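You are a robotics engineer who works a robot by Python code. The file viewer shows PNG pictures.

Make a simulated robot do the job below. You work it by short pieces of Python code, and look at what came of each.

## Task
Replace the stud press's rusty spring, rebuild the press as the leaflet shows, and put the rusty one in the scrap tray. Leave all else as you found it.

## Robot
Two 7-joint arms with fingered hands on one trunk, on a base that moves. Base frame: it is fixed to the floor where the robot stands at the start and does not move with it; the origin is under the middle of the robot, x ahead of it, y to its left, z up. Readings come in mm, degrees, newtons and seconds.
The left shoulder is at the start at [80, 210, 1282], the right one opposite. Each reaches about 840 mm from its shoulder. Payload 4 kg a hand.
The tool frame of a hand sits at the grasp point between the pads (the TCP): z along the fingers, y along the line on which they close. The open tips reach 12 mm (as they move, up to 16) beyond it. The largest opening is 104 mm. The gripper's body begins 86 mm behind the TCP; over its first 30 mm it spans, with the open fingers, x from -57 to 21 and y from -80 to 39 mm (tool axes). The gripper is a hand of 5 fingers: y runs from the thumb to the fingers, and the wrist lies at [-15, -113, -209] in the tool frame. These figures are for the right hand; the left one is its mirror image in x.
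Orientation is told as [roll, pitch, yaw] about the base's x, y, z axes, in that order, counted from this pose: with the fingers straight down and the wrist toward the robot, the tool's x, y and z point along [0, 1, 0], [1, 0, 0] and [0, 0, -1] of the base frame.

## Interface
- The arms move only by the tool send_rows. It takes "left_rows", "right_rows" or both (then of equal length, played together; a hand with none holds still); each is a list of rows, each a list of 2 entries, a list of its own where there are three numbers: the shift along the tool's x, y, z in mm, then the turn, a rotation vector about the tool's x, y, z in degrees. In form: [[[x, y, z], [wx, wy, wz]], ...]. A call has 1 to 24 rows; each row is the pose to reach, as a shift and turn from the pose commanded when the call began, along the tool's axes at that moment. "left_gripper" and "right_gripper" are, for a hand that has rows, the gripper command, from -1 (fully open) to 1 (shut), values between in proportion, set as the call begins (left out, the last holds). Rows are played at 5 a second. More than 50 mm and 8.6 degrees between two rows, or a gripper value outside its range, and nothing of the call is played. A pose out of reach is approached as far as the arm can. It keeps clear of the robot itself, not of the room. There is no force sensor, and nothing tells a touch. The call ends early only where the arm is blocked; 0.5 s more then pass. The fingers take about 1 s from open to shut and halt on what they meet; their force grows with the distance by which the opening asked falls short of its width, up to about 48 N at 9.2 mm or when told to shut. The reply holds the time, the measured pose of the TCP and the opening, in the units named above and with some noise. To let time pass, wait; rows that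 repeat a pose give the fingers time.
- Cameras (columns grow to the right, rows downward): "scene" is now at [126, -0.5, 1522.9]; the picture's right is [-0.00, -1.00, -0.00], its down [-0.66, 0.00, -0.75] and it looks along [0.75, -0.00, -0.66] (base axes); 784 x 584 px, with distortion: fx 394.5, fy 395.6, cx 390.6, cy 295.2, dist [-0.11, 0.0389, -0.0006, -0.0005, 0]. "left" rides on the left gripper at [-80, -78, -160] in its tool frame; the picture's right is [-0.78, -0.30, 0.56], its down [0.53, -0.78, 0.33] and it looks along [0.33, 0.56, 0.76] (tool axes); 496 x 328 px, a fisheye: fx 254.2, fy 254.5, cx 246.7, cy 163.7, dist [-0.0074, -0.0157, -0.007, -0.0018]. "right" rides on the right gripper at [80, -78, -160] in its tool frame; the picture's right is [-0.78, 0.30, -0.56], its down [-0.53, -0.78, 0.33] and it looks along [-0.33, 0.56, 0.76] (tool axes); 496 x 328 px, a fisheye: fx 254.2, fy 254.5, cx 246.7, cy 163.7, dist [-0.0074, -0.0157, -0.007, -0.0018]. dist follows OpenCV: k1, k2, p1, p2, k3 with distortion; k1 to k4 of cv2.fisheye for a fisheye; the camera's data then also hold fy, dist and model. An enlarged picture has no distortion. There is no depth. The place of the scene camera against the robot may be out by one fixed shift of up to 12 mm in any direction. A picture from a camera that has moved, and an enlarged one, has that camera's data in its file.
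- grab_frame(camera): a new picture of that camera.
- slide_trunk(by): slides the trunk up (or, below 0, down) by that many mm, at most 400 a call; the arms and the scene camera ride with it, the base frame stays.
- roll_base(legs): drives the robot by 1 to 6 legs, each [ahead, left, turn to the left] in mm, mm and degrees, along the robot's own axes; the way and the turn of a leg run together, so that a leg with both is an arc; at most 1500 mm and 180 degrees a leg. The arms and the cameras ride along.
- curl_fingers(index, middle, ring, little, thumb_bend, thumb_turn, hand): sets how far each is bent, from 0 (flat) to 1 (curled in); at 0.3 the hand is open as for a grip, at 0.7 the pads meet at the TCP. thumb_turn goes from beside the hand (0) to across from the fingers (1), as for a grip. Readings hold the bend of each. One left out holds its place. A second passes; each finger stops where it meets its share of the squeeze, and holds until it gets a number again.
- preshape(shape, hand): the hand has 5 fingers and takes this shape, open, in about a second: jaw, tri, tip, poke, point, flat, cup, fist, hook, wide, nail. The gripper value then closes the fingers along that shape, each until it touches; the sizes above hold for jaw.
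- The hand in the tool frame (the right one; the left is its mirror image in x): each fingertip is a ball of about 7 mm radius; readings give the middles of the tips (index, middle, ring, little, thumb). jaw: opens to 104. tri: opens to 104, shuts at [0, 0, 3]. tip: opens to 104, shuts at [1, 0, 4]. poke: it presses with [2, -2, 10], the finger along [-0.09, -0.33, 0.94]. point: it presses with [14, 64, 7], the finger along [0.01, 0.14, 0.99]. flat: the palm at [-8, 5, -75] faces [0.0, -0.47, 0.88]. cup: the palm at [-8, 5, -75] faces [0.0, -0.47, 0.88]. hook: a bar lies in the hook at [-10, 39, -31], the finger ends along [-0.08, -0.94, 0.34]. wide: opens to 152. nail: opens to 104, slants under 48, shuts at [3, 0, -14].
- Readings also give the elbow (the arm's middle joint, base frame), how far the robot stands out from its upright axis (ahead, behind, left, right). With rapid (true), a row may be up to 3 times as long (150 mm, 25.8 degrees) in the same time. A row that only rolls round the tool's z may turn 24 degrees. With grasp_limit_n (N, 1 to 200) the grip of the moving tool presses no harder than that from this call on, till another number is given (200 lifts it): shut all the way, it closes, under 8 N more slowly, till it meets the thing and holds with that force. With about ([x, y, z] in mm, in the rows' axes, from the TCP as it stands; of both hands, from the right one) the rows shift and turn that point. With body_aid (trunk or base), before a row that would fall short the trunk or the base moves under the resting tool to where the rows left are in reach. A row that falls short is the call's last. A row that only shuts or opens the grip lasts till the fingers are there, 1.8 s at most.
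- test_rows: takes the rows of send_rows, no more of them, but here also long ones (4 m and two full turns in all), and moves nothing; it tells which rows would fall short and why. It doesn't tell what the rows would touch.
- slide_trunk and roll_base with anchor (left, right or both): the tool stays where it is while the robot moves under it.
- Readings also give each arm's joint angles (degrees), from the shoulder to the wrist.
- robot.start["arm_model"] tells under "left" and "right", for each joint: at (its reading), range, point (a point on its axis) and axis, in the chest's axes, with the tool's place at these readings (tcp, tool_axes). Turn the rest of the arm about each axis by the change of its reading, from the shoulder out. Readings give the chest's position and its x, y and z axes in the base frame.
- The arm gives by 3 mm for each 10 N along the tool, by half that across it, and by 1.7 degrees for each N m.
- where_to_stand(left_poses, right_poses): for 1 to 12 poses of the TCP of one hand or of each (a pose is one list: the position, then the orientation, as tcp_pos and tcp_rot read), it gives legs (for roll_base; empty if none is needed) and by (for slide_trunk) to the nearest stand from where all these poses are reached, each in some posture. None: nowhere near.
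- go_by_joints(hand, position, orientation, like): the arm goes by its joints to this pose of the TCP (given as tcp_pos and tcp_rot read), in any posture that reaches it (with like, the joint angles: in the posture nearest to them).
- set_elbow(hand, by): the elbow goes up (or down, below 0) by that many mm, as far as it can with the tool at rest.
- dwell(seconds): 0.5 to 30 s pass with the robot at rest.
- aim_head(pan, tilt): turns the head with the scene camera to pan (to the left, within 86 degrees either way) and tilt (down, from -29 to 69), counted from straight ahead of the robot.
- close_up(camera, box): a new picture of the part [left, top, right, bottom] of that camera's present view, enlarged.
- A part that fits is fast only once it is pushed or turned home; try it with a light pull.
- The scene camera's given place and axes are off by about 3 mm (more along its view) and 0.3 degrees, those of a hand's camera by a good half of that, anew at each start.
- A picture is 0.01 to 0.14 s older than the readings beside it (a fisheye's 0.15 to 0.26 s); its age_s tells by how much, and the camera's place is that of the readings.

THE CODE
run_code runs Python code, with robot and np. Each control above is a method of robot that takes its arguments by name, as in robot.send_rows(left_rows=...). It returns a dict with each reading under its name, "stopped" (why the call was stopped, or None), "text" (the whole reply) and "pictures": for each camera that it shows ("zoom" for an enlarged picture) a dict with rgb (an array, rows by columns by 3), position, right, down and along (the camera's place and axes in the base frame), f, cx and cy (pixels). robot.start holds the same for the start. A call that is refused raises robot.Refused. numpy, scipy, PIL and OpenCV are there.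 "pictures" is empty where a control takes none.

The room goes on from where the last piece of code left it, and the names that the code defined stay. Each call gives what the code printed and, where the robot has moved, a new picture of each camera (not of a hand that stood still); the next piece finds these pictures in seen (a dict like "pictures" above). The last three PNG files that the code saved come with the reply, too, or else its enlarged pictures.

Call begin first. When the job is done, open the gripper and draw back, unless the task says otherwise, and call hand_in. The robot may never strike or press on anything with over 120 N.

Request:
begin()

```text
The code runs in /workdir/runs/start0.
t: 0.0
left_tcp_pos: [513.7, 183.3, 1014.3]
left_tcp_rot: [0.0, 0.1, -0.1]
left_grip_width: 103.8
left_shape: jaw
left_bend: [0.3, 0.3, 0.3, 0.3, 0.3, 0.97]
left_fingertips: [[-6.7, 58.0, 3.4], [10.5, 59.1, 3.7], [27.7, 59.9, 0.1], [43.4, 57.4, -18.1], [0.7, -59.1, 1.5]]
left_joint angles: [-2.6, 26.1, 0.5, 107.4, -1.5, -96.4, 1.4]
left_elbow: [192.6, 206.8, 1003.7]
right_tcp_pos: [361.5, -226.2, 1037.0]
right_tcp_rot: [0.2, 0.1, 0.0]
right_grip_width: 103.6
right_shape: jaw
right_bend: [0.3, 0.3, 0.3, 0.3, 0.3, 0.97]
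right_fingertips: [[5.0, 57.9, 3.2], [-11.0, 58.8, 4.0], [-27.9, 59.9, 0.1], [-43.3, 56.7, -19.2], [0.0, -58.9, 2.1]]
right_joint angles: [-8.7, 9.1, 20.7, 138.9, 4.8, -111.0, -9.5]
right_elbow: [107.5, -200.2, 983.4]
trunk travel left (down, up): [-657.0, 183.0]
robot x, y, heading: [3.0, -1.5, -0.1]
stands out: [589.0, 270.0, 277.0, 290.0]
chest position: [2.8, -0.9, 1282.8]
chest axes: [[1.0, 0.0, -0.002], [0.0, 1.0, 0.0001], [0.002, -0.0001, 1.0]]
head pan, tilt: [-0.2, 41.5]
at 0 s; pictures: scene, right, left
```

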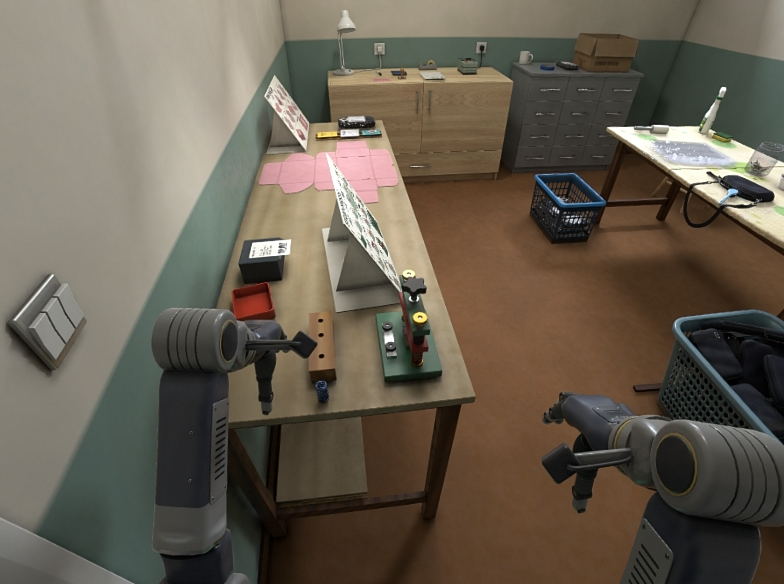

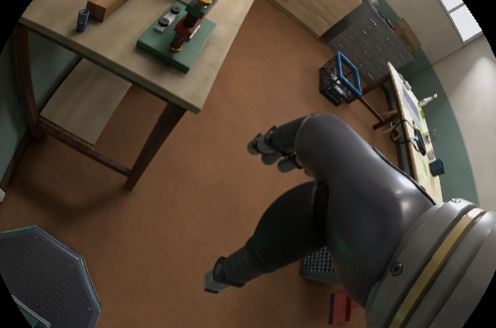

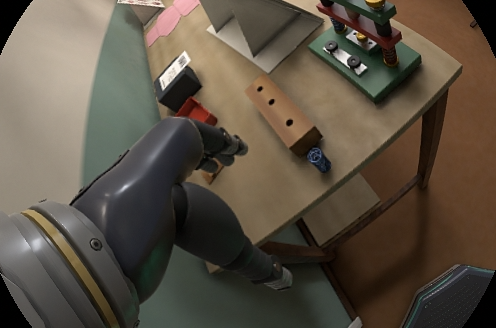

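```python
from PIL import Image
import json
print(robot.start.keys())
print(robot.start['arm_model'])
r=robot.close_up(camera='scene', box=[300,240,460,410])
r=robot.close_up(camera='scene', box=[200,220,360,410])
r=robot.close_up(camera='left', box=[290,0,440,110])
```

```text
dict_keys(['stopped', 'text', 't', 'left_tcp_pos', 'left_tcp_rot', 'left_grip_width', 'left_shape', 'left_bend', 'left_fingertips', 'left_joint angles', 'left_elbow', 'right_tcp_pos', 'right_tcp_rot', 'right_grip_width', 'right_shape', 'right_bend', 'right_fingertips', 'right_joint angles', 'right_elbow', 'trunk travel left (down, up)', 'robot x, y, heading', 'stands out', 'chest position', 'chest axes', 'head pan, tilt', 'pictures', 'arm_model'])
{'left': {'at': [-2.56, 26.06, 0.47, 107.38, -1.46, -96.4, 1.41], 'range': [[-107.0, 107.0], [-66.0, 124.0], [-147.0, 147.0], [2.0, 147.0], [-164.0, 164.0], [-115.0, 115.0], [-172.0, 172.0]], 'point': [[77.3, 210.1, 70.2], [77.5, 210.1, 0.2], [117.1, 208.3, -80.5], [191.7, 204.8, -277.8], [247.5, 203.0, -197.2], [395.3, 198.0, -56.6], [437.5, 198.0, -112.4]], 'axis': [[-0.002, 0.0001, 1.0], [-0.0446, -0.999, 0.0], [-0.4406, 0.0197, 0.8975], [-0.0372, -0.9993, 0.0036], [-0.7243, 0.0245, -0.689], [-0.0197, -0.9997, -0.0149], [-0.6041, 0.0, 0.7969]], 'slides': [False, False, False, False, False, False, False], 'tcp': [509.3, 183.0, -265.5], 'tool_axes': [[0.0, 1.0, 0.0], [1.0, 0.0, 0.0028], [0.0028, 0.0, -1.0]]}, 'right': {'at': [-8.74, 9.08, 20.71, 138.86, 4.83, -111.03, -9.54], 'range': [[-107.0, 107.0], [-66.0, 124.0], [-147.0, 147.0], [2.0, 147.0], [-164.0, 164.0], [-115.0, 115.0], [-172.0, 172.0]], 'point': [[77.3, -209.9, 70.3], [77.5, -209.9, 0.3], [91.7, -207.8, -88.6], [105.5, -198.6, -298.9], [138.5, -210.7, -207.3], [243.9, -242.4, -35.6], [286.2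, -242.4, -91.4]], 'axis': [[0.002, -0.0001, -1.0], [0.1519, -0.9884, 0.0004], [0.1579, 0.0239, -0.9872], [-0.2029, -0.9776, -0.0561], [0.5169, -0.1556, 0.8418], [-0.1322, -0.9861, -0.1012], [0.604, 0.0008, -0.797]], 'slides': [False, False, False, False, False, False, False], 'tcp': [358.0, -227.2, -244.5], 'tool_axes': [[0.0, 1.0, 0.001], [1.0, 0.0, 0.0027], [0.0027, 0.001, -1.0]]}}
at 0 s; pictures: 002_zoom.png, 003_zoom.png, 004_zoom.png
```

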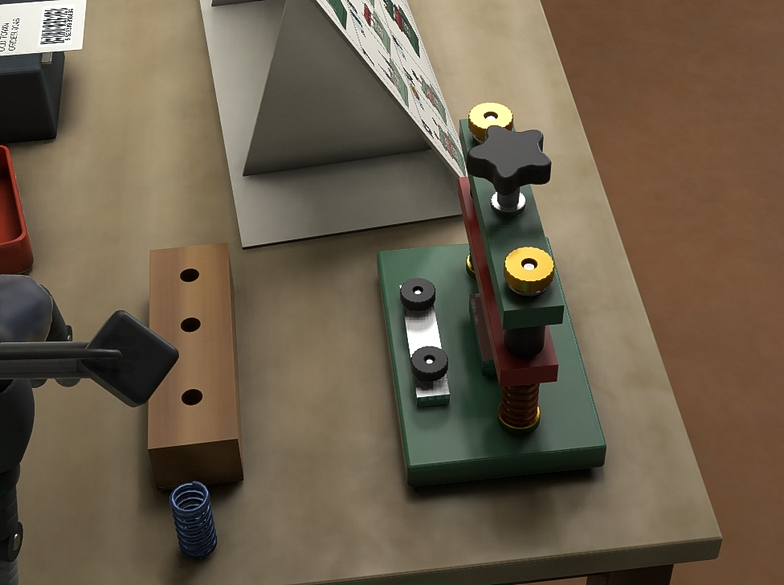

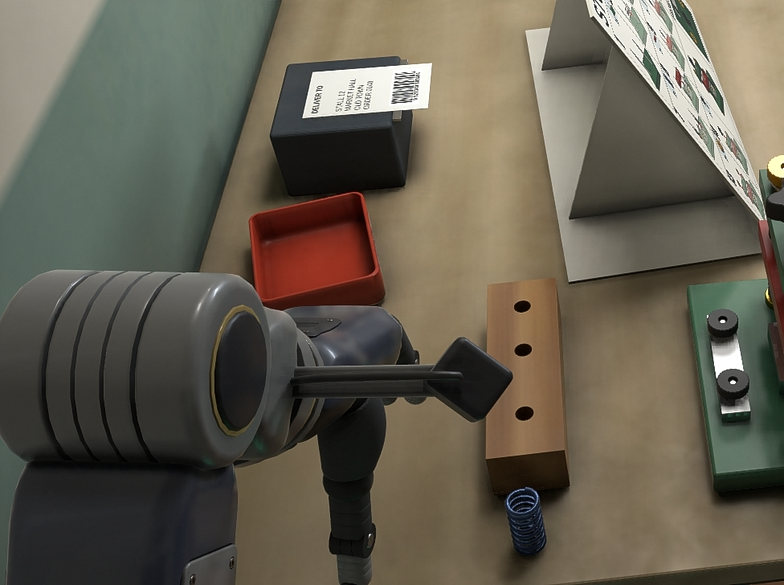

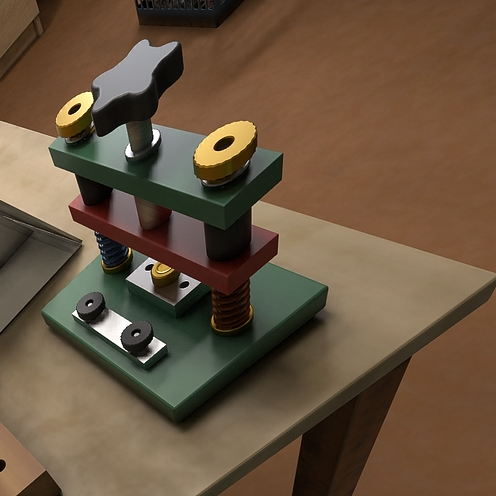

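```python
import cv2, numpy as np
from scipy.spatial.transform import Rotation as Rot
np.set_printoptions(precision=1, suppress=True)
P0=robot.start['pictures']
for k,v in P0.items(): print(k,{a:(b if a!='rgb' else b.shape) for a,b in v.items()})
def ray(p,u,v):
    fx=p['f']; fy=p.get('fy',fx)
    K=np.array([[fx,0,p['cx']],[0,fy,p['cy']],[0,0,1.]])
    d=p.get('dist')
    pt=np.array([[[u,v]]],float)
    if d is None or not np.any(d):
        x,y=(u-p['cx'])/fx,(v-p['cy'])/fy
    elif len(d)==4:
        x,y=cv2.fisheye.undistortPoints(pt,K,np.array(d,float))[0,0]
    else:
        x,y=cv2.undistortPointsIter(pt,K,np.array(d,float),None,None,(3,100,1e-9))[0,0]
    w=x*np.array(p['right'])+y*np.array(p['down'])+np.array(p['along'])
    return np.array(p['position'],float), w/np.linalg.norm(w)
def onz(p,u,v,z):
    o,d=ray(p,u,v); return o+d*(z-o[2])/d[2]
def tri(*obs):
    A=np.zeros((3,3));b=np.zeros(3);R=[]
    for p,u,v in obs:
        o,d=ray(p,u,v);M=np.eye(3)-np.outer(d,d);A+=M;b+=M@o;R.append((o,M))
    X=np.linalg.solve(A,b)
    return X,[round(float(np.linalg.norm(M@(X-o))),1) for o,M in R]
def proj(p,X):
    X=np.atleast_2d(np.array(X,float))-np.array(p['position'])
    c=np.stack([X@np.array(p['right']),X@np.array(p['down']),X@np.array(p['along'])],1)
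    fx=p['f']; fy=p.get('fy',fx)
    K=np.array([[fx,0,p['cx']],[0,fy,p['cy']],[0,0,1.]])
    d=p.get('dist')
    if d is None or not np.any(d):
        return np.stack([c[:,0]/c[:,2]*fx+p['cx'],c[:,1]/c[:,2]*fy+p['cy']],1)
    if len(d)==4:
        return cv2.fisheye.projectPoints(c[None],np.zeros(3),np.zeros(3),K,np.array(d,float))[0][0]
    return cv2.projectPoints(c,np.zeros(3),np.zeros(3),K,np.array(d,float))[0][:,0]
print(tri((P0['scene'],475,398),(P0['left'],462,66),(P0['right'],201,108)))
print(tri((P0['scene'],322,384),(P0['left'],316,155),(P0['right'],83,14)))
for uv in [(662,410),(675,320),(634,387),(430,518),(590,242),(532,218),(665,220),(600,225)]:
    print(uv,onz(P0['scene'],*uv,0))
r=robot.aim_head(pan=-45,tilt=50)
print(r['text'])
```

```text
scene {'position': array([ 126. ,   -0.5, 1522.9]), 'right': array([-0., -1., -0.]), 'down': array([-0.7,  0. , -0.7]), 'along': array([ 0.7, -0. , -0.7]), 'f': 394.5, 'cx': 390.6, 'cy': 295.2, 'fy': 395.6, 'dist': array([-0.1,  0. , -0. , -0. ,  0. ]), 'model': 'radial', 'age_s': 0.02, 'rgb': (584, 784, 3)}
right {'position': array([ 284.9, -146.5, 1195.9]), 'right': array([ 0.3, -0.8,  0.6]), 'down': array([-0.8, -0.5, -0.3]), 'along': array([ 0.6, -0.3, -0.8]), 'f': 254.2, 'cx': 246.7, 'cy': 163.7, 'fy': 254.5, 'dist': array([-0., -0., -0., -0.]), 'model': 'fisheye', 'age_s': 0.159, 'rgb': (328, 496, 3)}
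left {'position': array([ 435.7,  102.7, 1174.1]), 'right': array([-0.3, -0.8, -0.6]), 'down': array([-0.8,  0.5, -0.3]), 'along': array([ 0.6,  0.3, -0.8]), 'f': 254.2, 'cx': 246.7, 'cy': 163.7, 'fy': 254.5, 'dist': array([-0., -0., -0., -0.]), 'model': 'fisheye', 'age_s': 0.188, 'rgb': (328, 496, 3)}
(array([ 615.2, -182.6,  800.3]), [8.4, 2.9, 5.8])
(array([611.8, 139.1, 849. ]), [2.6, 3.0, 0.7])
(662, 410) [ 1046.5 -1243.4     0. ]
(675, 320) [ 1619.5 -1627.1     0. ]
(634, 387) [ 1175.9 -1166.4     0. ]
(430, 518) [ 622.9 -145.5    0. ]
(590, 242) [ 2398.4 -1421.2     0. ]
(532, 218) [ 2716.7 -1086.4     0. ]
(665, 220) [ 2720.4 -2177.      0. ]
(600, 225) [ 2629.  -1593.5     0. ]
t: 1.5
left_tcp_pos: [513.8, 183.2, 1014.7]
left_tcp_rot: [0.0, 0.1, -0.1]
left_grip_width: 103.8
left_shape: jaw
left_bend: [0.3, 0.3, 0.3, 0.3, 0.3, 0.97]
left_fingertips: [[-6.7, 58.0, 3.4], [10.5, 59.1, 3.7], [27.7, 59.9, 0.1], [43.4, 57.4, -18.1], [0.7, -59.1, 1.5]]
left_joint angles: [-2.6, 26.2, 0.5, 107.3, -1.5, -96.5, 1.4]
left_elbow: [192.6, 206.8, 1003.7]
right_tcp_pos: [361.3, -226.3, 1036.8]
right_tcp_rot: [0.2, 0.1, 0.0]
right_grip_width: 103.6
right_shape: jaw
right_bend: [0.3, 0.3, 0.3, 0.3, 0.3, 0.97]
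right_fingertips: [[5.0, 57.9, 3.2], [-11.0, 58.8, 4.0], [-27.9, 59.9, 0.1], [-43.3, 56.7, -19.2], [0.0, -58.9, 2.1]]
right_joint angles: [-8.7, 9.1, 20.7, 138.8, 4.8, -111.1, -9.6]
right_elbow: [107.8, -201.0, 982.9]
trunk travel left (down, up): [-657.0, 183.0]
robot x, y, heading: [3.0, -1.5, -0.1]
stands out: [590.0, 270.0, 277.0, 290.0]
chest position: [2.8, -0.9, 1282.8]
chest axes: [[1.0, 0.0, -0.002], [0.0, 1.0, 0.0001], [0.002, -0.0001, 1.0]]
head pan, tilt: [-45.0, 50.0]
at 2 s; pictures: scene
```

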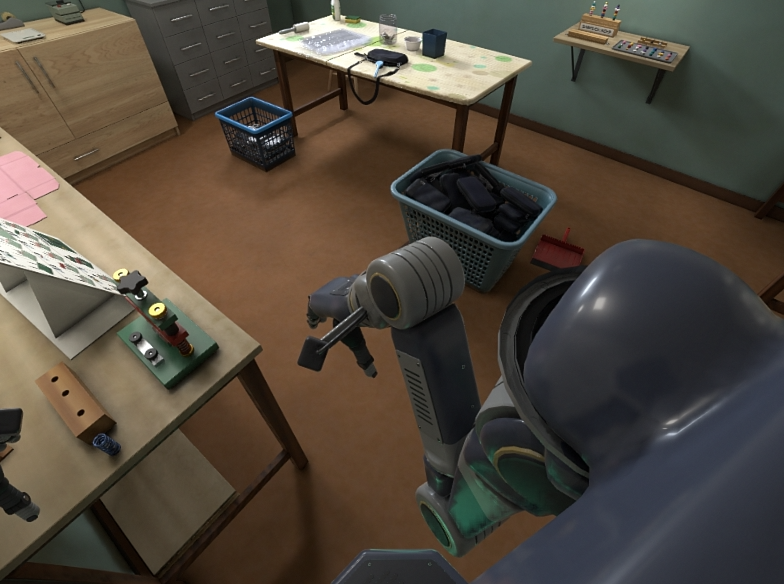

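```python
S=seen['scene']
for uv in [(486,293),(412,252),(530,245),(305,470),(532,262)]:
    print(uv,onz(S,*uv,0))
print('basket rim',tri((S,392,187),(P0['scene'],676,320)))
for uv in [(392,187),(515,246),(556,195),(440,150)]:
    print(uv,onz(S,*uv,400))
print('corner',tri((S,261,346),(P0['scene'],475,398),(P0['left'],462,66)))
for uv in [(475,398),(230,421),(381,120),(275,125)]:
    print(uv,onz(P0['scene'],*uv,800))
r=robot.aim_head(pan=-85,tilt=40)
```

```text
(486, 293) [  654.2 -1303.6     0. ]
(412, 252) [ 1119.1 -1253.8     0. ]
(530, 245) [  686.9 -1774.9     0. ]
(305, 470) [ 611.3 -131.8    0. ]
(532, 262) [  605.8 -1664.8     0. ]
basket rim (array([ 1217.6, -1194.4,   406.2]), [2.7, 2.7])
(392, 187) [ 1220.4 -1197.5   400. ]
(515, 246) [  570.9 -1269.3   400. ]
(556, 195) [  629.  -1721.5   400. ]
(440, 150) [ 1281.2 -1626.6   400. ]
corner (array([ 618. , -187.1,  788.4]), [2.4, 3.8, 5.6])
(475, 398) [ 605.7 -184.   800. ]
(230, 421) [548.5 331.  800. ]
(381, 120) [2443.8   46.4  800. ]
(275, 125) [2381.7  643.7  800. ]
at 3 s; pictures: scene
```

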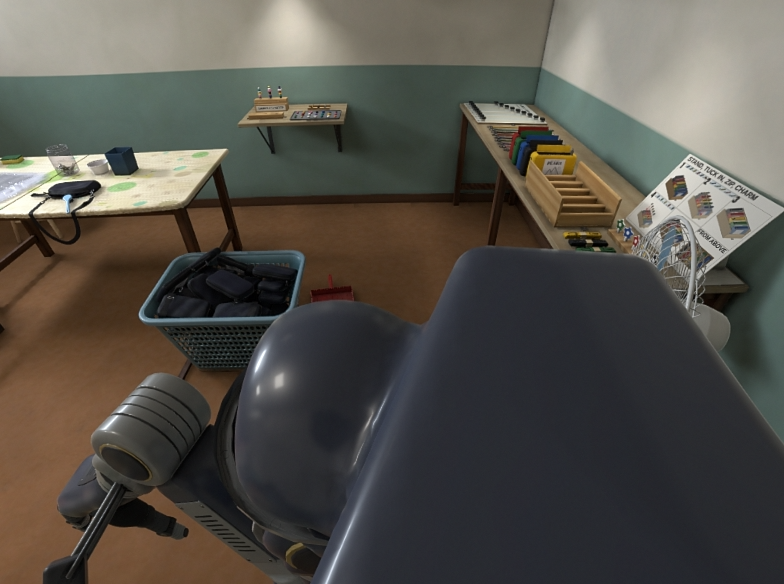

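```python
R0=np.array([[0,1,0],[1,0,0],[0,0,-1.]]).T
def RM(rpy): return Rot.from_euler('xyz',rpy,degrees=True).as_matrix()@R0
def RPY(R): return Rot.from_matrix(R@R0.T).as_euler('xyz',degrees=True)
ST={}
def upd(r):
    for k,v in r.items():
        if k not in('pictures','text'): ST[k]=v
    if r.get('stopped'): print('STOPPED:',r['stopped'])
    return r
upd(r)
def pose(h): return np.array(ST[h+'_tcp_pos'],float),RM(ST[h+'_tcp_rot'])
def mkrows(p0,Ra,way,step=40,astep=7):
    rows=[];pp,Rp=p0,Ra
    for p,R in way:
        p=np.array(p,float); R=Rp if R is None else R
        rv=Rot.from_matrix(Rp.T@R).as_rotvec()
        n=max(1,int(np.ceil(max(np.linalg.norm(p-pp)/step,np.degrees(np.linalg.norm(rv))/astep)-1e-9)))
        for i in range(1,n+1):
            q=pp+(p-pp)*i/n; Q=Rp@Rot.from_rotvec(rv*i/n).as_matrix()
            rows.append((q,Q))
        pp,Rp=p,R
    return rows
def rel(p0,Ra,rows):
    return [[(Ra.T@(q-p0)).round(3).tolist(),np.degrees(Rot.from_matrix(Ra.T@Q).as_rotvec()).round(3).tolist()] for q,Q in rows]
CMD={}
def sync(h=None):
    for k in ([h] if h else ['left','right']): CMD[k]=pose(k)
def path(h,way,step=40,astep=7,grip=None,**kw):
    p0,Ra=CMD[h]
    rows=mkrows(p0,Ra,way,step,astep)
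    while rows:
        ch,rows=rows[:24],rows[24:]
        a={h+'_rows':rel(p0,Ra,ch)}
        if grip is not None: a[h+'_gripper']=grip
        r=upd(robot.send_rows(**a,**kw))
        p0,Ra=ch[-1]; CMD[h]=(p0,Ra)
        if r['stopped'] or 'short' in r['text']:
            print(r['text']); sync(h); break
    return r
def go(h,p,R=None,**kw): return path(h,[(p,R)],**kw)
def show(h):
    p,R=pose(h)
    print(h,'pos',p,'rot',np.array(ST[h+'_tcp_rot']),'err',p-CMD[h][0],'aerr',np.degrees(Rot.from_matrix(R@CMD[h][1].T).as_rotvec()),'w',ST[h+'_grip_width'],'J',ST[h+'_joint angles'],'t',ST['t'])
sync()
go('left',[380,226,1050]); show('left')
upd(robot.slide_trunk(by=120)); sync()
upd(robot.aim_head(pan=-30,tilt=60))
r=upd(robot.roll_base(legs=[[0,0,-45]])); sync(); print(r['text'])
```

```text
left pos [ 379.4  224.9 1049.4] rot [ 0.   0.  -0.1] err [-0.6 -1.1 -0.6] aerr [-0.  -0.1  0. ] w 103.8 J [4.0, 15.1, 5.4, 135.8, 4.9, -114.1, -6.2] t 4.3
t: 10.2
left_tcp_pos: [427.5, -110.9, 1168.9]
left_tcp_rot: [0.1, 0.0, -45.2]
left_grip_width: 103.8
left_shape: jaw
left_bend: [0.3, 0.3, 0.3, 0.3, 0.3, 0.97]
left_fingertips: [[-6.7, 58.0, 3.4], [10.5, 59.1, 3.7], [27.7, 59.9, 0.1], [43.4, 57.4, -18.1], [0.7, -59.1, 1.5]]
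left_joint angles: [4.1, 15.4, 5.3, 135.7, 4.8, -114.5, -6.3]
left_elbow: [250.3, 51.7, 1107.5]
right_tcp_pos: [94.7, -416.7, 1157.3]
right_tcp_rot: [0.2, 0.0, -45.2]
right_grip_width: 103.6
right_shape: jaw
right_bend: [0.3, 0.3, 0.3, 0.3, 0.3, 0.97]
right_fingertips: [[5.0, 57.9, 3.2], [-11.0, 58.8, 4.0], [-27.9, 59.9, 0.1], [-43.3, 56.7, -19.2], [0.0, -58.9, 2.1]]
right_joint angles: [-8.3, 9.3, 20.3, 138.8, 4.9, -111.3, -9.5]
right_elbow: [-62.8, -218.6, 1103.5]
trunk travel left (down, up): [-777.0, 63.0]
robot x, y, heading: [0.5, -3.4, -45.4]
stands out: [457.0, 270.0, 287.0, 290.0]
chest position: [0.1, -2.7, 1402.1]
chest axes: [[0.7051, -0.7091, -0.0016], [0.7091, 0.7051, 0.0005], [0.0008, -0.0015, 1.0]]
head pan, tilt: [-30.0, 60.0]
at 10 s; pictures: scene, right, left
```

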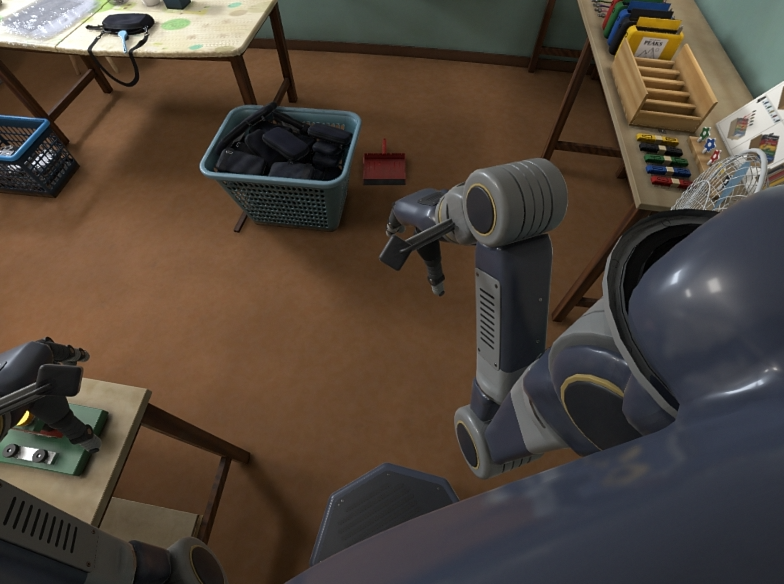

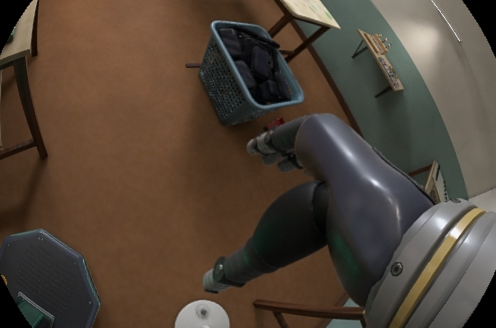

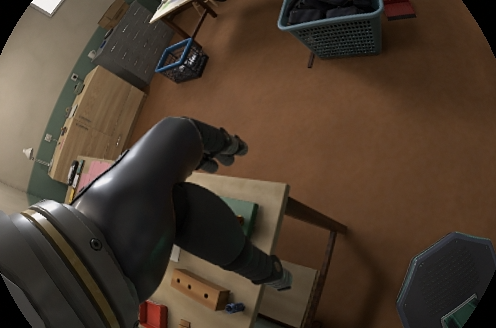

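```python
def drive(targets):
    x,y,h=ST['robot x, y, heading']; legs=[]
    for X,Y,H in targets:
        if abs(H-h)>0.01 and np.hypot(X-x,Y-y)>1:
            raise Exception('separate')
        c,s=np.cos(np.radians(h)),np.sin(np.radians(h))
        legs.append([c*(X-x)+s*(Y-y),-s*(X-x)+c*(Y-y),H-h]); x,y,h=X,Y,H
    r=upd(robot.roll_base(legs=[[float(a) for a in l] for l in legs])); sync(); print(ST['robot x, y, heading']); return r
h=ST['robot x, y, heading'][2]
drive([(350,-680,h),(350,-680,0),(1120,-680,0),(1120,-680,97)])
upd(robot.aim_head(pan=0,tilt=42))
```

```text
[1132.0, -660.9, 98.1]
at 27 s; pictures: scene, right, left
```

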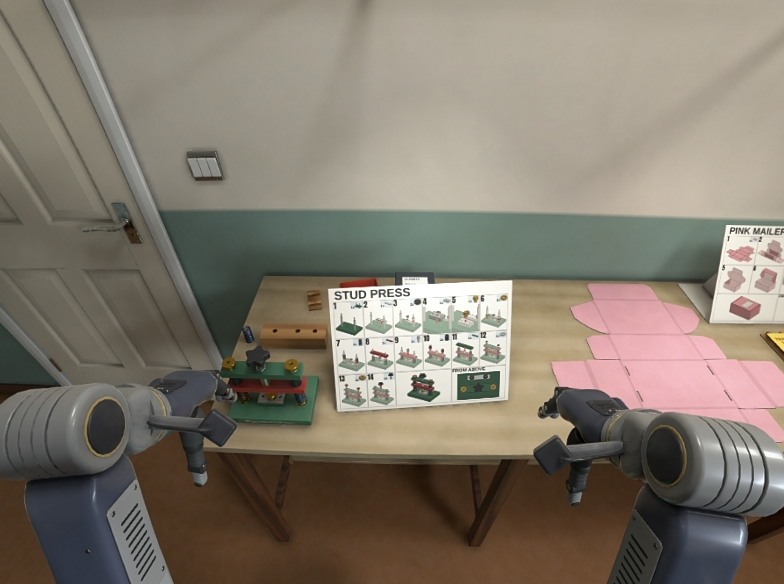

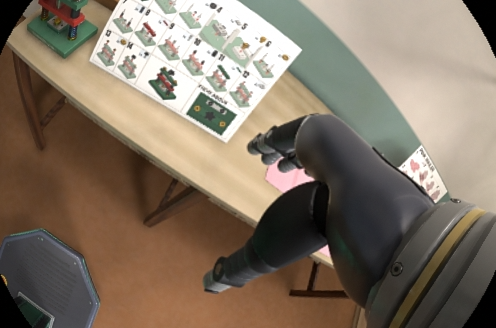

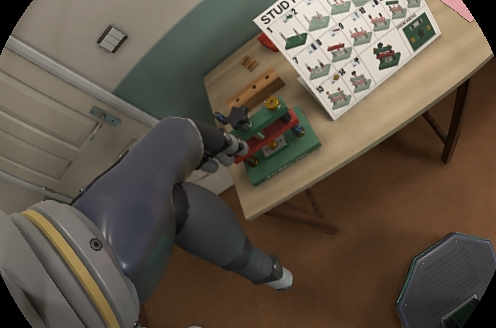

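```python
r=robot.close_up(camera='scene', box=[320,275,520,420])
r=robot.close_up(camera='scene', box=[205,320,335,435])
r=robot.close_up(camera='scene', box=[235,265,365,362])
```

```text
at 27 s; pictures: 017_zoom.png, 018_zoom.png, 019_zoom.png
```

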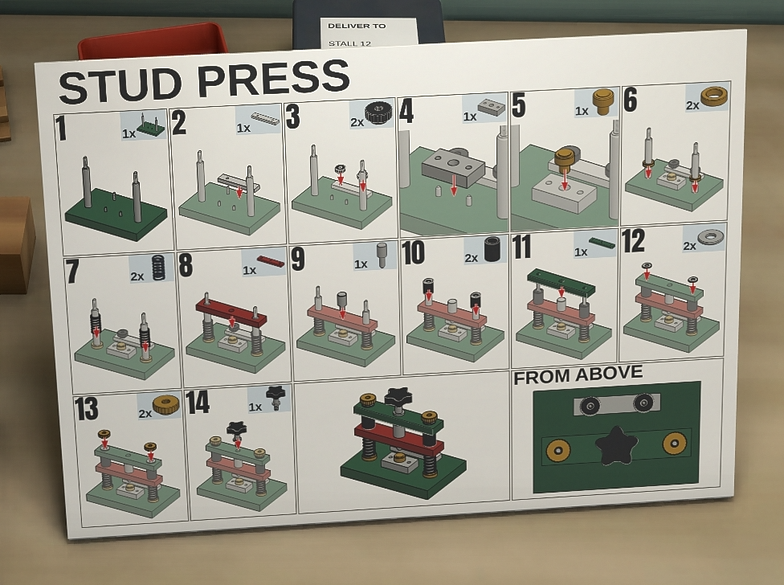

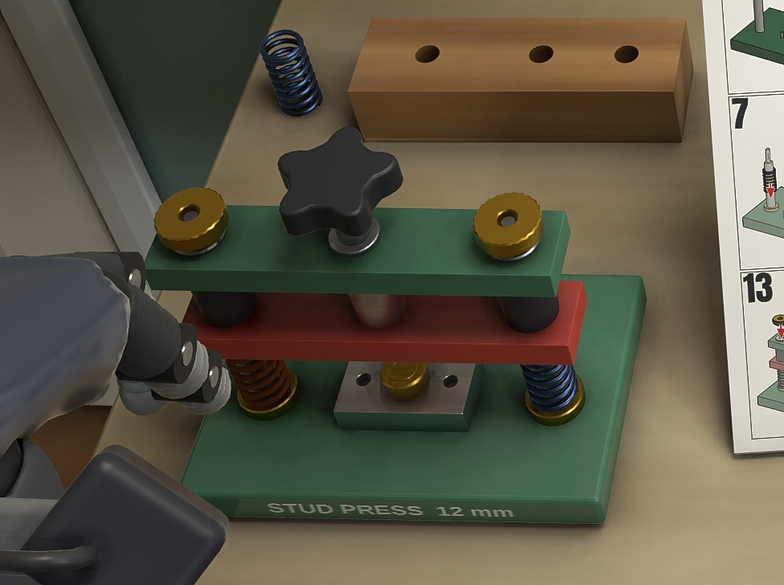

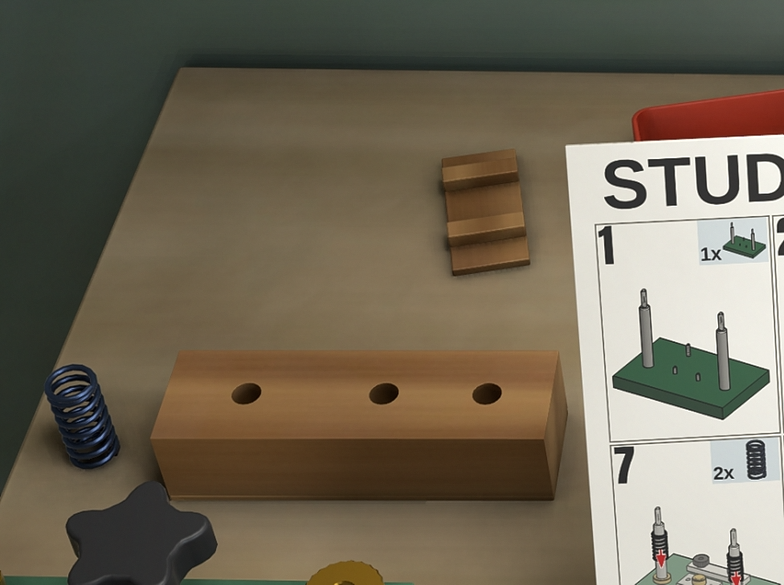

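```python
r=robot.close_up(camera='scene', box=[328,296,428,376])
r=robot.close_up(camera='scene', box=[415,290,515,372])
r=robot.close_up(camera='scene', box=[330,345,450,415])
```

```text
at 27 s; pictures: 020_zoom.png, 021_zoom.png, 022_zoom.png
```

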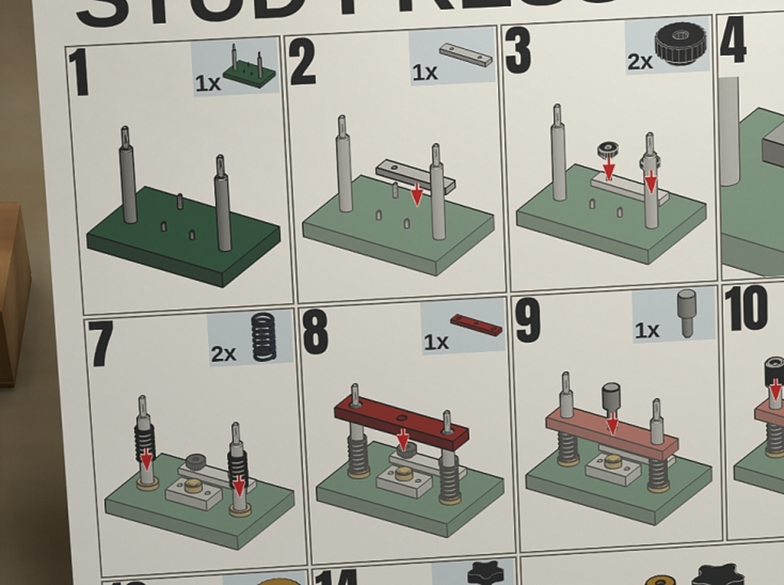

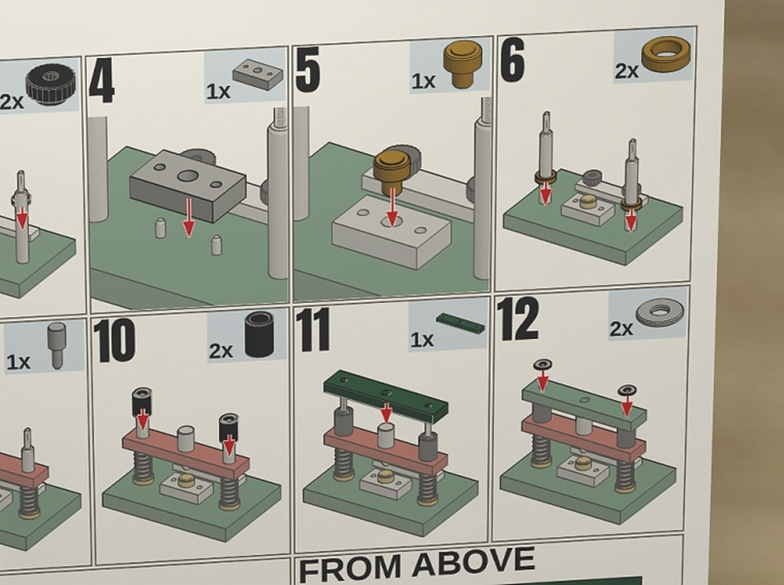

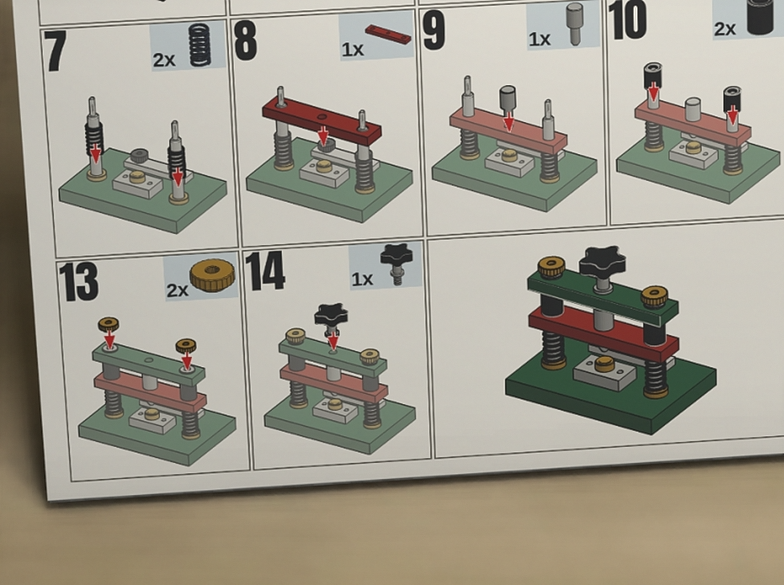

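```python
A1=robot.close_up(camera='scene', box=[205,320,335,435])['pictures']['zoom']
print({a:(b if a!='rgb' else b.shape) for a,b in A1.items()})
S2=robot.grab_frame(camera='scene')['pictures']['scene']
h=ST['robot x, y, heading'][2]
drive([(840,-560,h)])
upd(robot.aim_head(pan=0,tilt=55))
```

```text
{'position': array([1112. , -539.1, 1641.8]), 'right': array([1. , 0.1, 0. ]), 'down': array([ 0.1, -0.7, -0.7]), 'along': array([-0.1,  0.7, -0.7]), 'f': 1925.5, 'cx': 997.3, 'cy': -121.2, 'age_s': 0.041, 'rgb': (585, 784, 3)}
[840.9, -560.6, 98.6]
at 30 s; pictures: scene, right, left, 023_zoom.png
```

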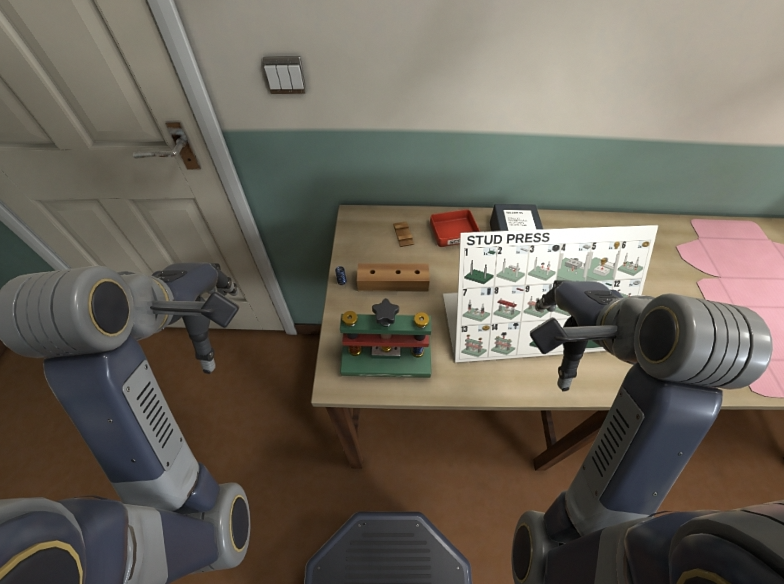

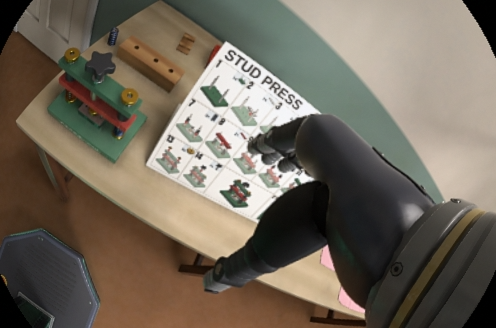

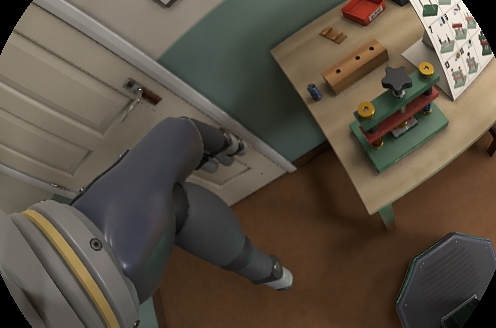

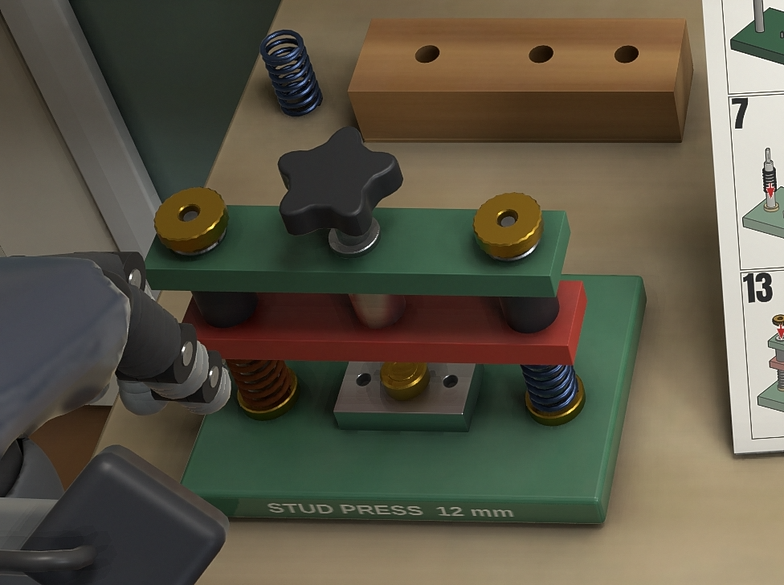

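```python
def zoom(cam,box): return robot.close_up(camera=cam, box=[float(b) for b in box])['pictures']['zoom']
B0=zoom('scene',[320,285,452,385])
B1=zoom('left',[340,50,460,175])
B2=zoom('right',[35,40,155,165])
```

```text
at 30 s; pictures: 028_zoom.png, 029_zoom.png, 030_zoom.png
```

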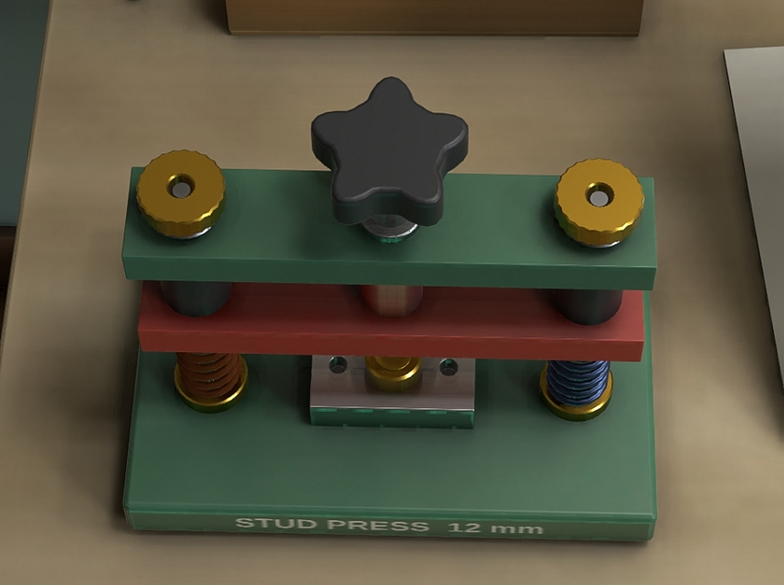

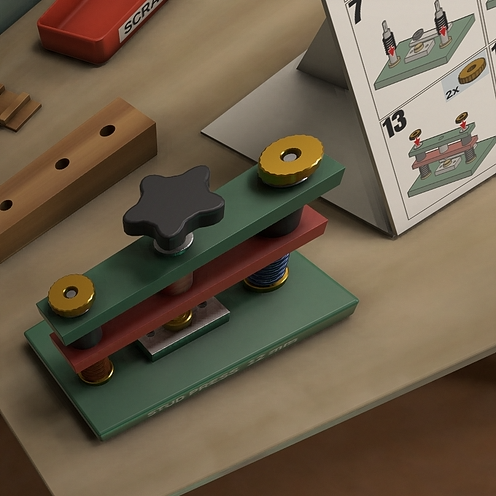

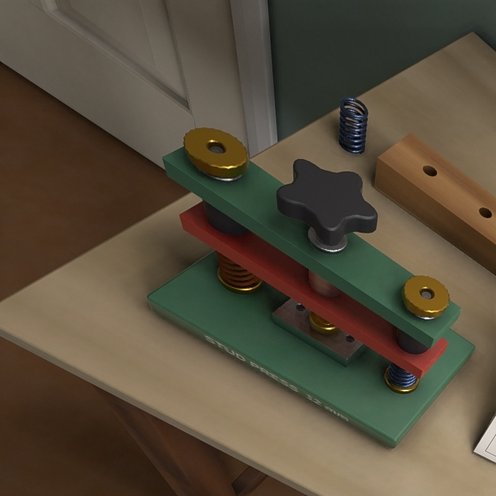

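```python
F={'nutL':[(181,186),(71,292),(216,148)],
'nutR':[(599,195),(291,156),(427,293)],
'knob':[(390,138),(175,196),(326,192)],
'topFL':[(122,256),(66,341),(163,160)],
'topFR':[(657,267),(346,171),(433,339)],
'redFL':[(138,329),(77,365),(180,216)],
'redFR':[(644,339),(328,218),(421,373)],
'baseFL':[(124,510),(98,433),(148,298)],
'baseFR':[(655,520),(358,299),(395,441)],
}
for k,v in F.items():
    print(k,tri((B0,*v[0]),(B1,*v[1]),(B2,*v[2])),tri((B1,*v[1]),(B2,*v[2])))
for p in (B0,B1,B2): print(p['position'],p['f'],p['cx'],p['cy'],p['along'])
print(robot.start['text'][:0]); print(ST)
```

```text
nutL (array([688.9, -62.4, 968.3]), [4.9, 2.9, 2.2]) (array([691.4, -61.5, 969.4]), [0.1, 0.1])
nutR (array([826.8, -44.8, 967.6]), [4.1, 1.5, 2.8]) (array([828.5, -43. , 967.6]), [0.6, 0.6])
knob (array([ 758.3,  -55.8, 1002. ]), [3.8, 2.2, 1.9]) (array([ 760.2,  -54.8, 1002.2]), [0.5, 0.5])
topFL (array([672. , -83.3, 950.2]), [5.0, 3.3, 3.0]) (array([675. , -83.1, 951.4]), [1.5, 1.5])
topFR (array([848.5, -59.8, 949.5]), [3.3, 1.1, 2.4]) (array([849.9, -58.5, 949.5]), [0.7, 0.7])
redFL (array([673.2, -83.1, 901.3]), [6.1, 3.8, 2.5]) (array([676.5, -82.4, 903.4]), [0.0, 0.0])
redFR (array([849. , -59.9, 899.4]), [4.2, 3.4, 2.1]) (array([850.8, -58.4, 899.4]), [1.8, 1.8])
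baseFL (array([ 666.3, -115.4,  820.8]), [6.9, 5.5, 1.5]) (array([ 669.8, -114.2,  825.3]), [1.7, 1.7])
baseFR (array([862.1, -91.6, 823.6]), [5.7, 3.9, 1.9]) (array([863.6, -89.7, 825.5]), [1.0, 1.0])
[ 823.2 -453.8 1622.1] 2292.3 419.0 59.2 [-0.1  0.6 -0.8]
[ 651.9 -285.3 1328.3] 534.2 -206.1 418.5 [-0.4  0.5 -0.8]
[ 943.4 -260.6 1315.4] 520.0 692.3 448.0 [ 0.2  0.6 -0.8]

{'stopped': None, 't': 30.4, 'left_tcp_pos': [561.6, -220.9, 1169.0], 'left_tcp_rot': [0.0, 0.1, 98.4], 'left_grip_width': 103.8, 'left_shape': 'jaw', 'left_bend': [0.3, 0.3, 0.3, 0.3, 0.3, 0.97], 'left_fingertips': [[-6.7, 58.0, 3.4], [10.5, 59.1, 3.7], [27.7, 59.9, 0.1], [43.4, 57.4, -18.1], [0.7, -59.1, 1.5]], 'left_joint angles': [4.2, 15.4, 5.3, 135.7, 4.9, -114.4, -6.3], 'left_elbow': [607.2, -457.1, 1105.2], 'right_tcp_pos': [1010.5, -172.6, 1156.8], 'right_tcp_rot': [0.2, 0.1, 98.5], 'right_grip_width': 103.6, 'right_shape': 'jaw', 'right_bend': [0.3, 0.3, 0.3, 0.3, 0.3, 0.97], 'right_fingertips': [[5.0, 57.9, 3.2], [-11.0, 58.8, 4.0], [-27.9, 59.9, 0.1], [-43.3, 56.7, -19.2], [0.0, -58.9, 2.1]], 'right_joint angles': [-8.4, 9.3, 20.3, 138.8, 4.8, -111.3, -9.5], 'right_elbow': [1017.0, -427.7, 1103.8], 'trunk travel left (down, up)': [-777.0, 63.0], 'robot x, y, heading': [841.0, -560.6, 98.6], 'stands out': [457.0, 270.0, 287.0, 290.0], 'chest position': [839.5, -563.1, 1401.8], 'chest axes': [[-0.146, 0.9893, -0.0016], [-0.9893, -0.146, -0.0001], [-0.0003, 0.0016, 1.0]], 'head pan, tilt': [0.1, 55.0], "left joints allow a turn about the tool's z of": [230.0, -230.0]}
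at 30 s; pictures: none, as the robot has not moved
```

```python
def hold(h,grip,n=1,**kw):
    r=upd(robot.send_rows(**{h+'_rows':[[[0,0,0],[0,0,0]]]*n,h+'_gripper':grip},**kw)); return r
upd(robot.aim_head(pan=25,tilt=55))
ims=[]
for sh in ['tri','tip','nail']:
    upd(robot.preshape(shape=sh,hand='left'))
    print(sh,ST['left_grip_width'],ST['left_bend'],ST['left_fingertips'])
    for g in [0,0.3,0.42,0.6,0.8,1]:
        r=hold('left',g)
        print('  ',g,ST['left_grip_width'],ST['left_bend'],ST['left_fingertips'])
        if g==0.42:
            a=robot.grab_frame(camera='left')['pictures']['left']['rgb']
            S=robot.grab_frame(camera='scene')['pictures']['scene']
            c=proj(S,pose('left')[0]+[0,0,40])[0]
            b=zoom('scene',[c[0]-100,c[1]-66,c[0]+100,c[1]+66])['rgb']
            ims.append(np.hstack([a,cv2.resize(b,(496,328))]))
Image.fromarray(np.vstack(ims)).save('shapes.png')
print(r['text'])
```

```text
tri 102.5 [0.31, 0.3, 0.93, 0.93, 0.3, 0.97] [[-8.0, 57.8, 2.8], [9.4, 58.8, 3.7], [24.2, -7.0, -52.3], [36.9, -8.9, -57.0], [0.7, -59.1, 1.5]]
   0 51.3 [0.5, 0.51, 0.95, 0.96, 0.5, 1.0] [[-9.2, 33.0, 4.4], [9.2, 32.1, 2.8], [25.0, -7.9, -55.2], [36.3, -7.4, -62.3], [-0.2, -34.0, 4.0]]
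   0.3 34.5 [0.57, 0.57, 0.95, 0.96, 0.57, 1.0] [[-9.0, 24.5, 4.2], [8.5, 24.2, 4.4], [25.0, -7.9, -55.2], [36.5, -8.5, -62.5], [0.4, -22.7, 2.5]]
   0.42 31.3 [0.59, 0.58, 0.95, 0.96, 0.57, 1.0] [[-7.9, 21.7, 4.2], [8.9, 22.2, 3.6], [25.2, -6.9, -55.3], [36.5, -8.5, -62.5], [0.4, -22.7, 2.5]]
   0.6 19.7 [0.62, 0.63, 0.95, 0.96, 0.62, 1.0] [[-9.6, 18.0, 3.6], [8.0, 17.4, 3.6], [25.2, -6.9, -55.3], [36.5, -8.5, -62.5], [0.5, -17.0, 2.5]]
   0.8 9.2 [0.66, 0.66, 0.95, 0.96, 0.67, 1.0] [[-8.4, 11.9, 4.3], [7.6, 12.0, 4.2], [25.2, -6.9, -55.3], [36.5, -8.5, -62.5], [0.3, -11.6, 3.7]]
   1 0.1 [0.7, 0.71, 0.96, 0.97, 0.7, 1.0] [[-8.0, 4.0, 4.3], [7.9, 2.1, 3.3], [25.2, -6.9, -55.3], [36.2, -8.4, -62.1], [0.1, -2.5, 2.3]]
tip 96.0 [0.33, 0.91, 0.95, 0.96, 0.32, 1.0] [[-1.0, 55.3, 4.7], [9.3, -6.3, -43.7], [25.2, -6.9, -55.3], [36.2, -8.4, -62.1], [0.3, -54.8, 3.2]]
   0 50.3 [0.49, 0.93, 0.95, 0.96, 0.5, 1.0] [[0.2, 33.0, 4.2], [9.3, -4.4, -46.2], [24.6, -7.0, -54.2], [37.3, -7.1, -62.3], [0.7, -33.9, 3.2]]
   0.3 36.0 [0.56, 0.93, 0.95, 0.96, 0.57, 1.0] [[-0.3, 25.4, 3.9], [9.3, -4.4, -46.2], [24.6, -7.0, -54.2], [36.8, -8.0, -61.9], [0.3, -26.0, 2.3]]
   0.42 24.2 [0.62, 0.93, 0.95, 0.96, 0.61, 1.0] [[-1.3, 17.5, 3.8], [9.0, -3.8, -47.4], [24.7, -7.2, -55.9], [36.8, -8.0, -61.9], [-0.4, -16.8, 2.7]]
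   0.6 20.0 [0.71, 0.95, 0.96, 0.97, 0.64, 1.0] [[-1.7, 7.9, 1.3], [9.4, -4.6, -50.7], [25.3, -6.8, -56.8], [37.4, -7.9, -63.2], [-0.7, -8.9, 0.2]]
   0.8 9.6 [0.66, 0.93, 0.95, 0.96, 0.66, 1.0] [[-1.5, 10.6, 4.0], [8.6, -4.6, -47.5], [24.5, -6.1, -55.2], [37.6, -7.7, -61.1], [0.0, -12.1, 1.8]]
   1 0.1 [0.71, 0.95, 0.97, 0.98, 0.71, 1.0] [[-1.6, 3.6, 3.2], [9.0, -3.9, -50.1], [25.3, -6.8, -57.2], [36.5, -7.8, -64.1], [3.1, -2.2, 0.4]]
nail 92.2 [0.33, 0.93, 0.96, 0.98, 0.33, 0.99] [[0.3, 54.6, 2.8], [9.1, -3.8, -47.0], [24.8, -6.2, -57.0], [36.5, -7.8, -64.1], [1.1, -50.9, 4.5]]
   0 52.6 [0.6, 0.93, 0.95, 0.96, 0.37, 1.0] [[-1.1, 28.9, -11.6], [9.1, -3.8, -47.0], [24.8, -7.1, -55.6], [36.7, -7.9, -61.5], [-1.1, -30.0, -10.0]]
   0.3 35.3 [0.68, 0.93, 0.95, 0.96, 0.48, 1.0] [[-2.2, 23.9, -13.8], [9.1, -3.8, -47.0], [24.4, -7.1, -55.2], [36.7, -7.9, -61.5], [-2.3, -25.5, -14.9]]
   0.42 30.2 [0.7, 0.93, 0.95, 0.96, 0.5, 1.0] [[-1.9, 21.6, -13.8], [9.1, -3.8, -47.0], [24.4, -7.1, -55.2], [35.7, -8.9, -62.5], [-2.2, -22.0, -14.2]]
   0.6 21.0 [0.72, 0.93, 0.95, 0.96, 0.5, 1.0] [[-2.0, 17.6, -13.9], [9.1, -3.8, -47.0], [24.4, -7.1, -55.2], [37.0, -7.8, -62.0], [-2.2, -18.0, -15.1]]
   0.8 10.3 [0.74, 0.93, 0.95, 0.96, 0.5, 1.0] [[-2.2, 12.3, -13.9], [9.1, -3.8, -47.0], [25.5, -6.6, -56.0], [35.8, -7.8, -62.3], [-1.4, -13.1, -14.9]]
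   1 0.0 [0.76, 0.94, 0.96, 0.97, 0.52, 1.0] [[-4.2, 3.6, -14.0], [9.4, -4.4, -49.5], [24.6, -7.1, -57.0], [37.6, -8.4, -63.5], [-2.3, -5.9, -15.0]]
t: 55.6
left_tcp_pos: [560.8, -220.6, 1169.6]
left_tcp_rot: [0.0, 0.1, 98.4]
left_grip_width: 0.0
left_shape: nail
left_bend: [0.76, 0.94, 0.96, 0.97, 0.52, 1.0]
left_fingertips: [[-4.2, 3.6, -14.0], [9.4, -4.4, -49.5], [24.6, -7.1, -57.0], [37.6, -8.4, -63.5], [-2.3, -5.9, -15.0]]
left_joint angles: [4.2, 15.4, 5.4, 136.0, 4.9, -114.7, -6.3]
left_elbow: [607.2, -457.1, 1105.2]
right_tcp_pos: [1010.6, -172.7, 1156.8]
right_tcp_rot: [0.2, 0.1, 98.5]
right_grip_width: 103.6
right_shape: jaw
right_bend: [0.3, 0.3, 0.3, 0.3, 0.3, 0.97]
right_fingertips: [[5.0, 57.9, 3.2], [-11.0, 58.8, 4.0], [-27.9, 59.9, 0.1], [-43.3, 56.7, -19.2], [0.0, -58.9, 2.1]]
right_joint angles: [-8.4, 9.3, 20.3, 138.8, 4.8, -111.3, -9.5]
right_elbow: [1021.6, -426.3, 1104.9]
left joints allow a turn about the tool's z of: [230.0, -230.0]
trunk travel left (down, up): [-777.0, 63.0]
robot x, y, heading: [841.0, -560.6, 98.6]
stands out: [438.0, 270.0, 287.0, 290.0]
chest position: [839.6, -563.2, 1401.8]
chest axes: [[-0.146, 0.9893, -0.0016], [-0.9893, -0.146, 0.0], [-0.0003, 0.0016, 1.0]]
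head pan, tilt: [24.9, 55.0]
at 56 s; pictures: scene, left, shapes.png
```

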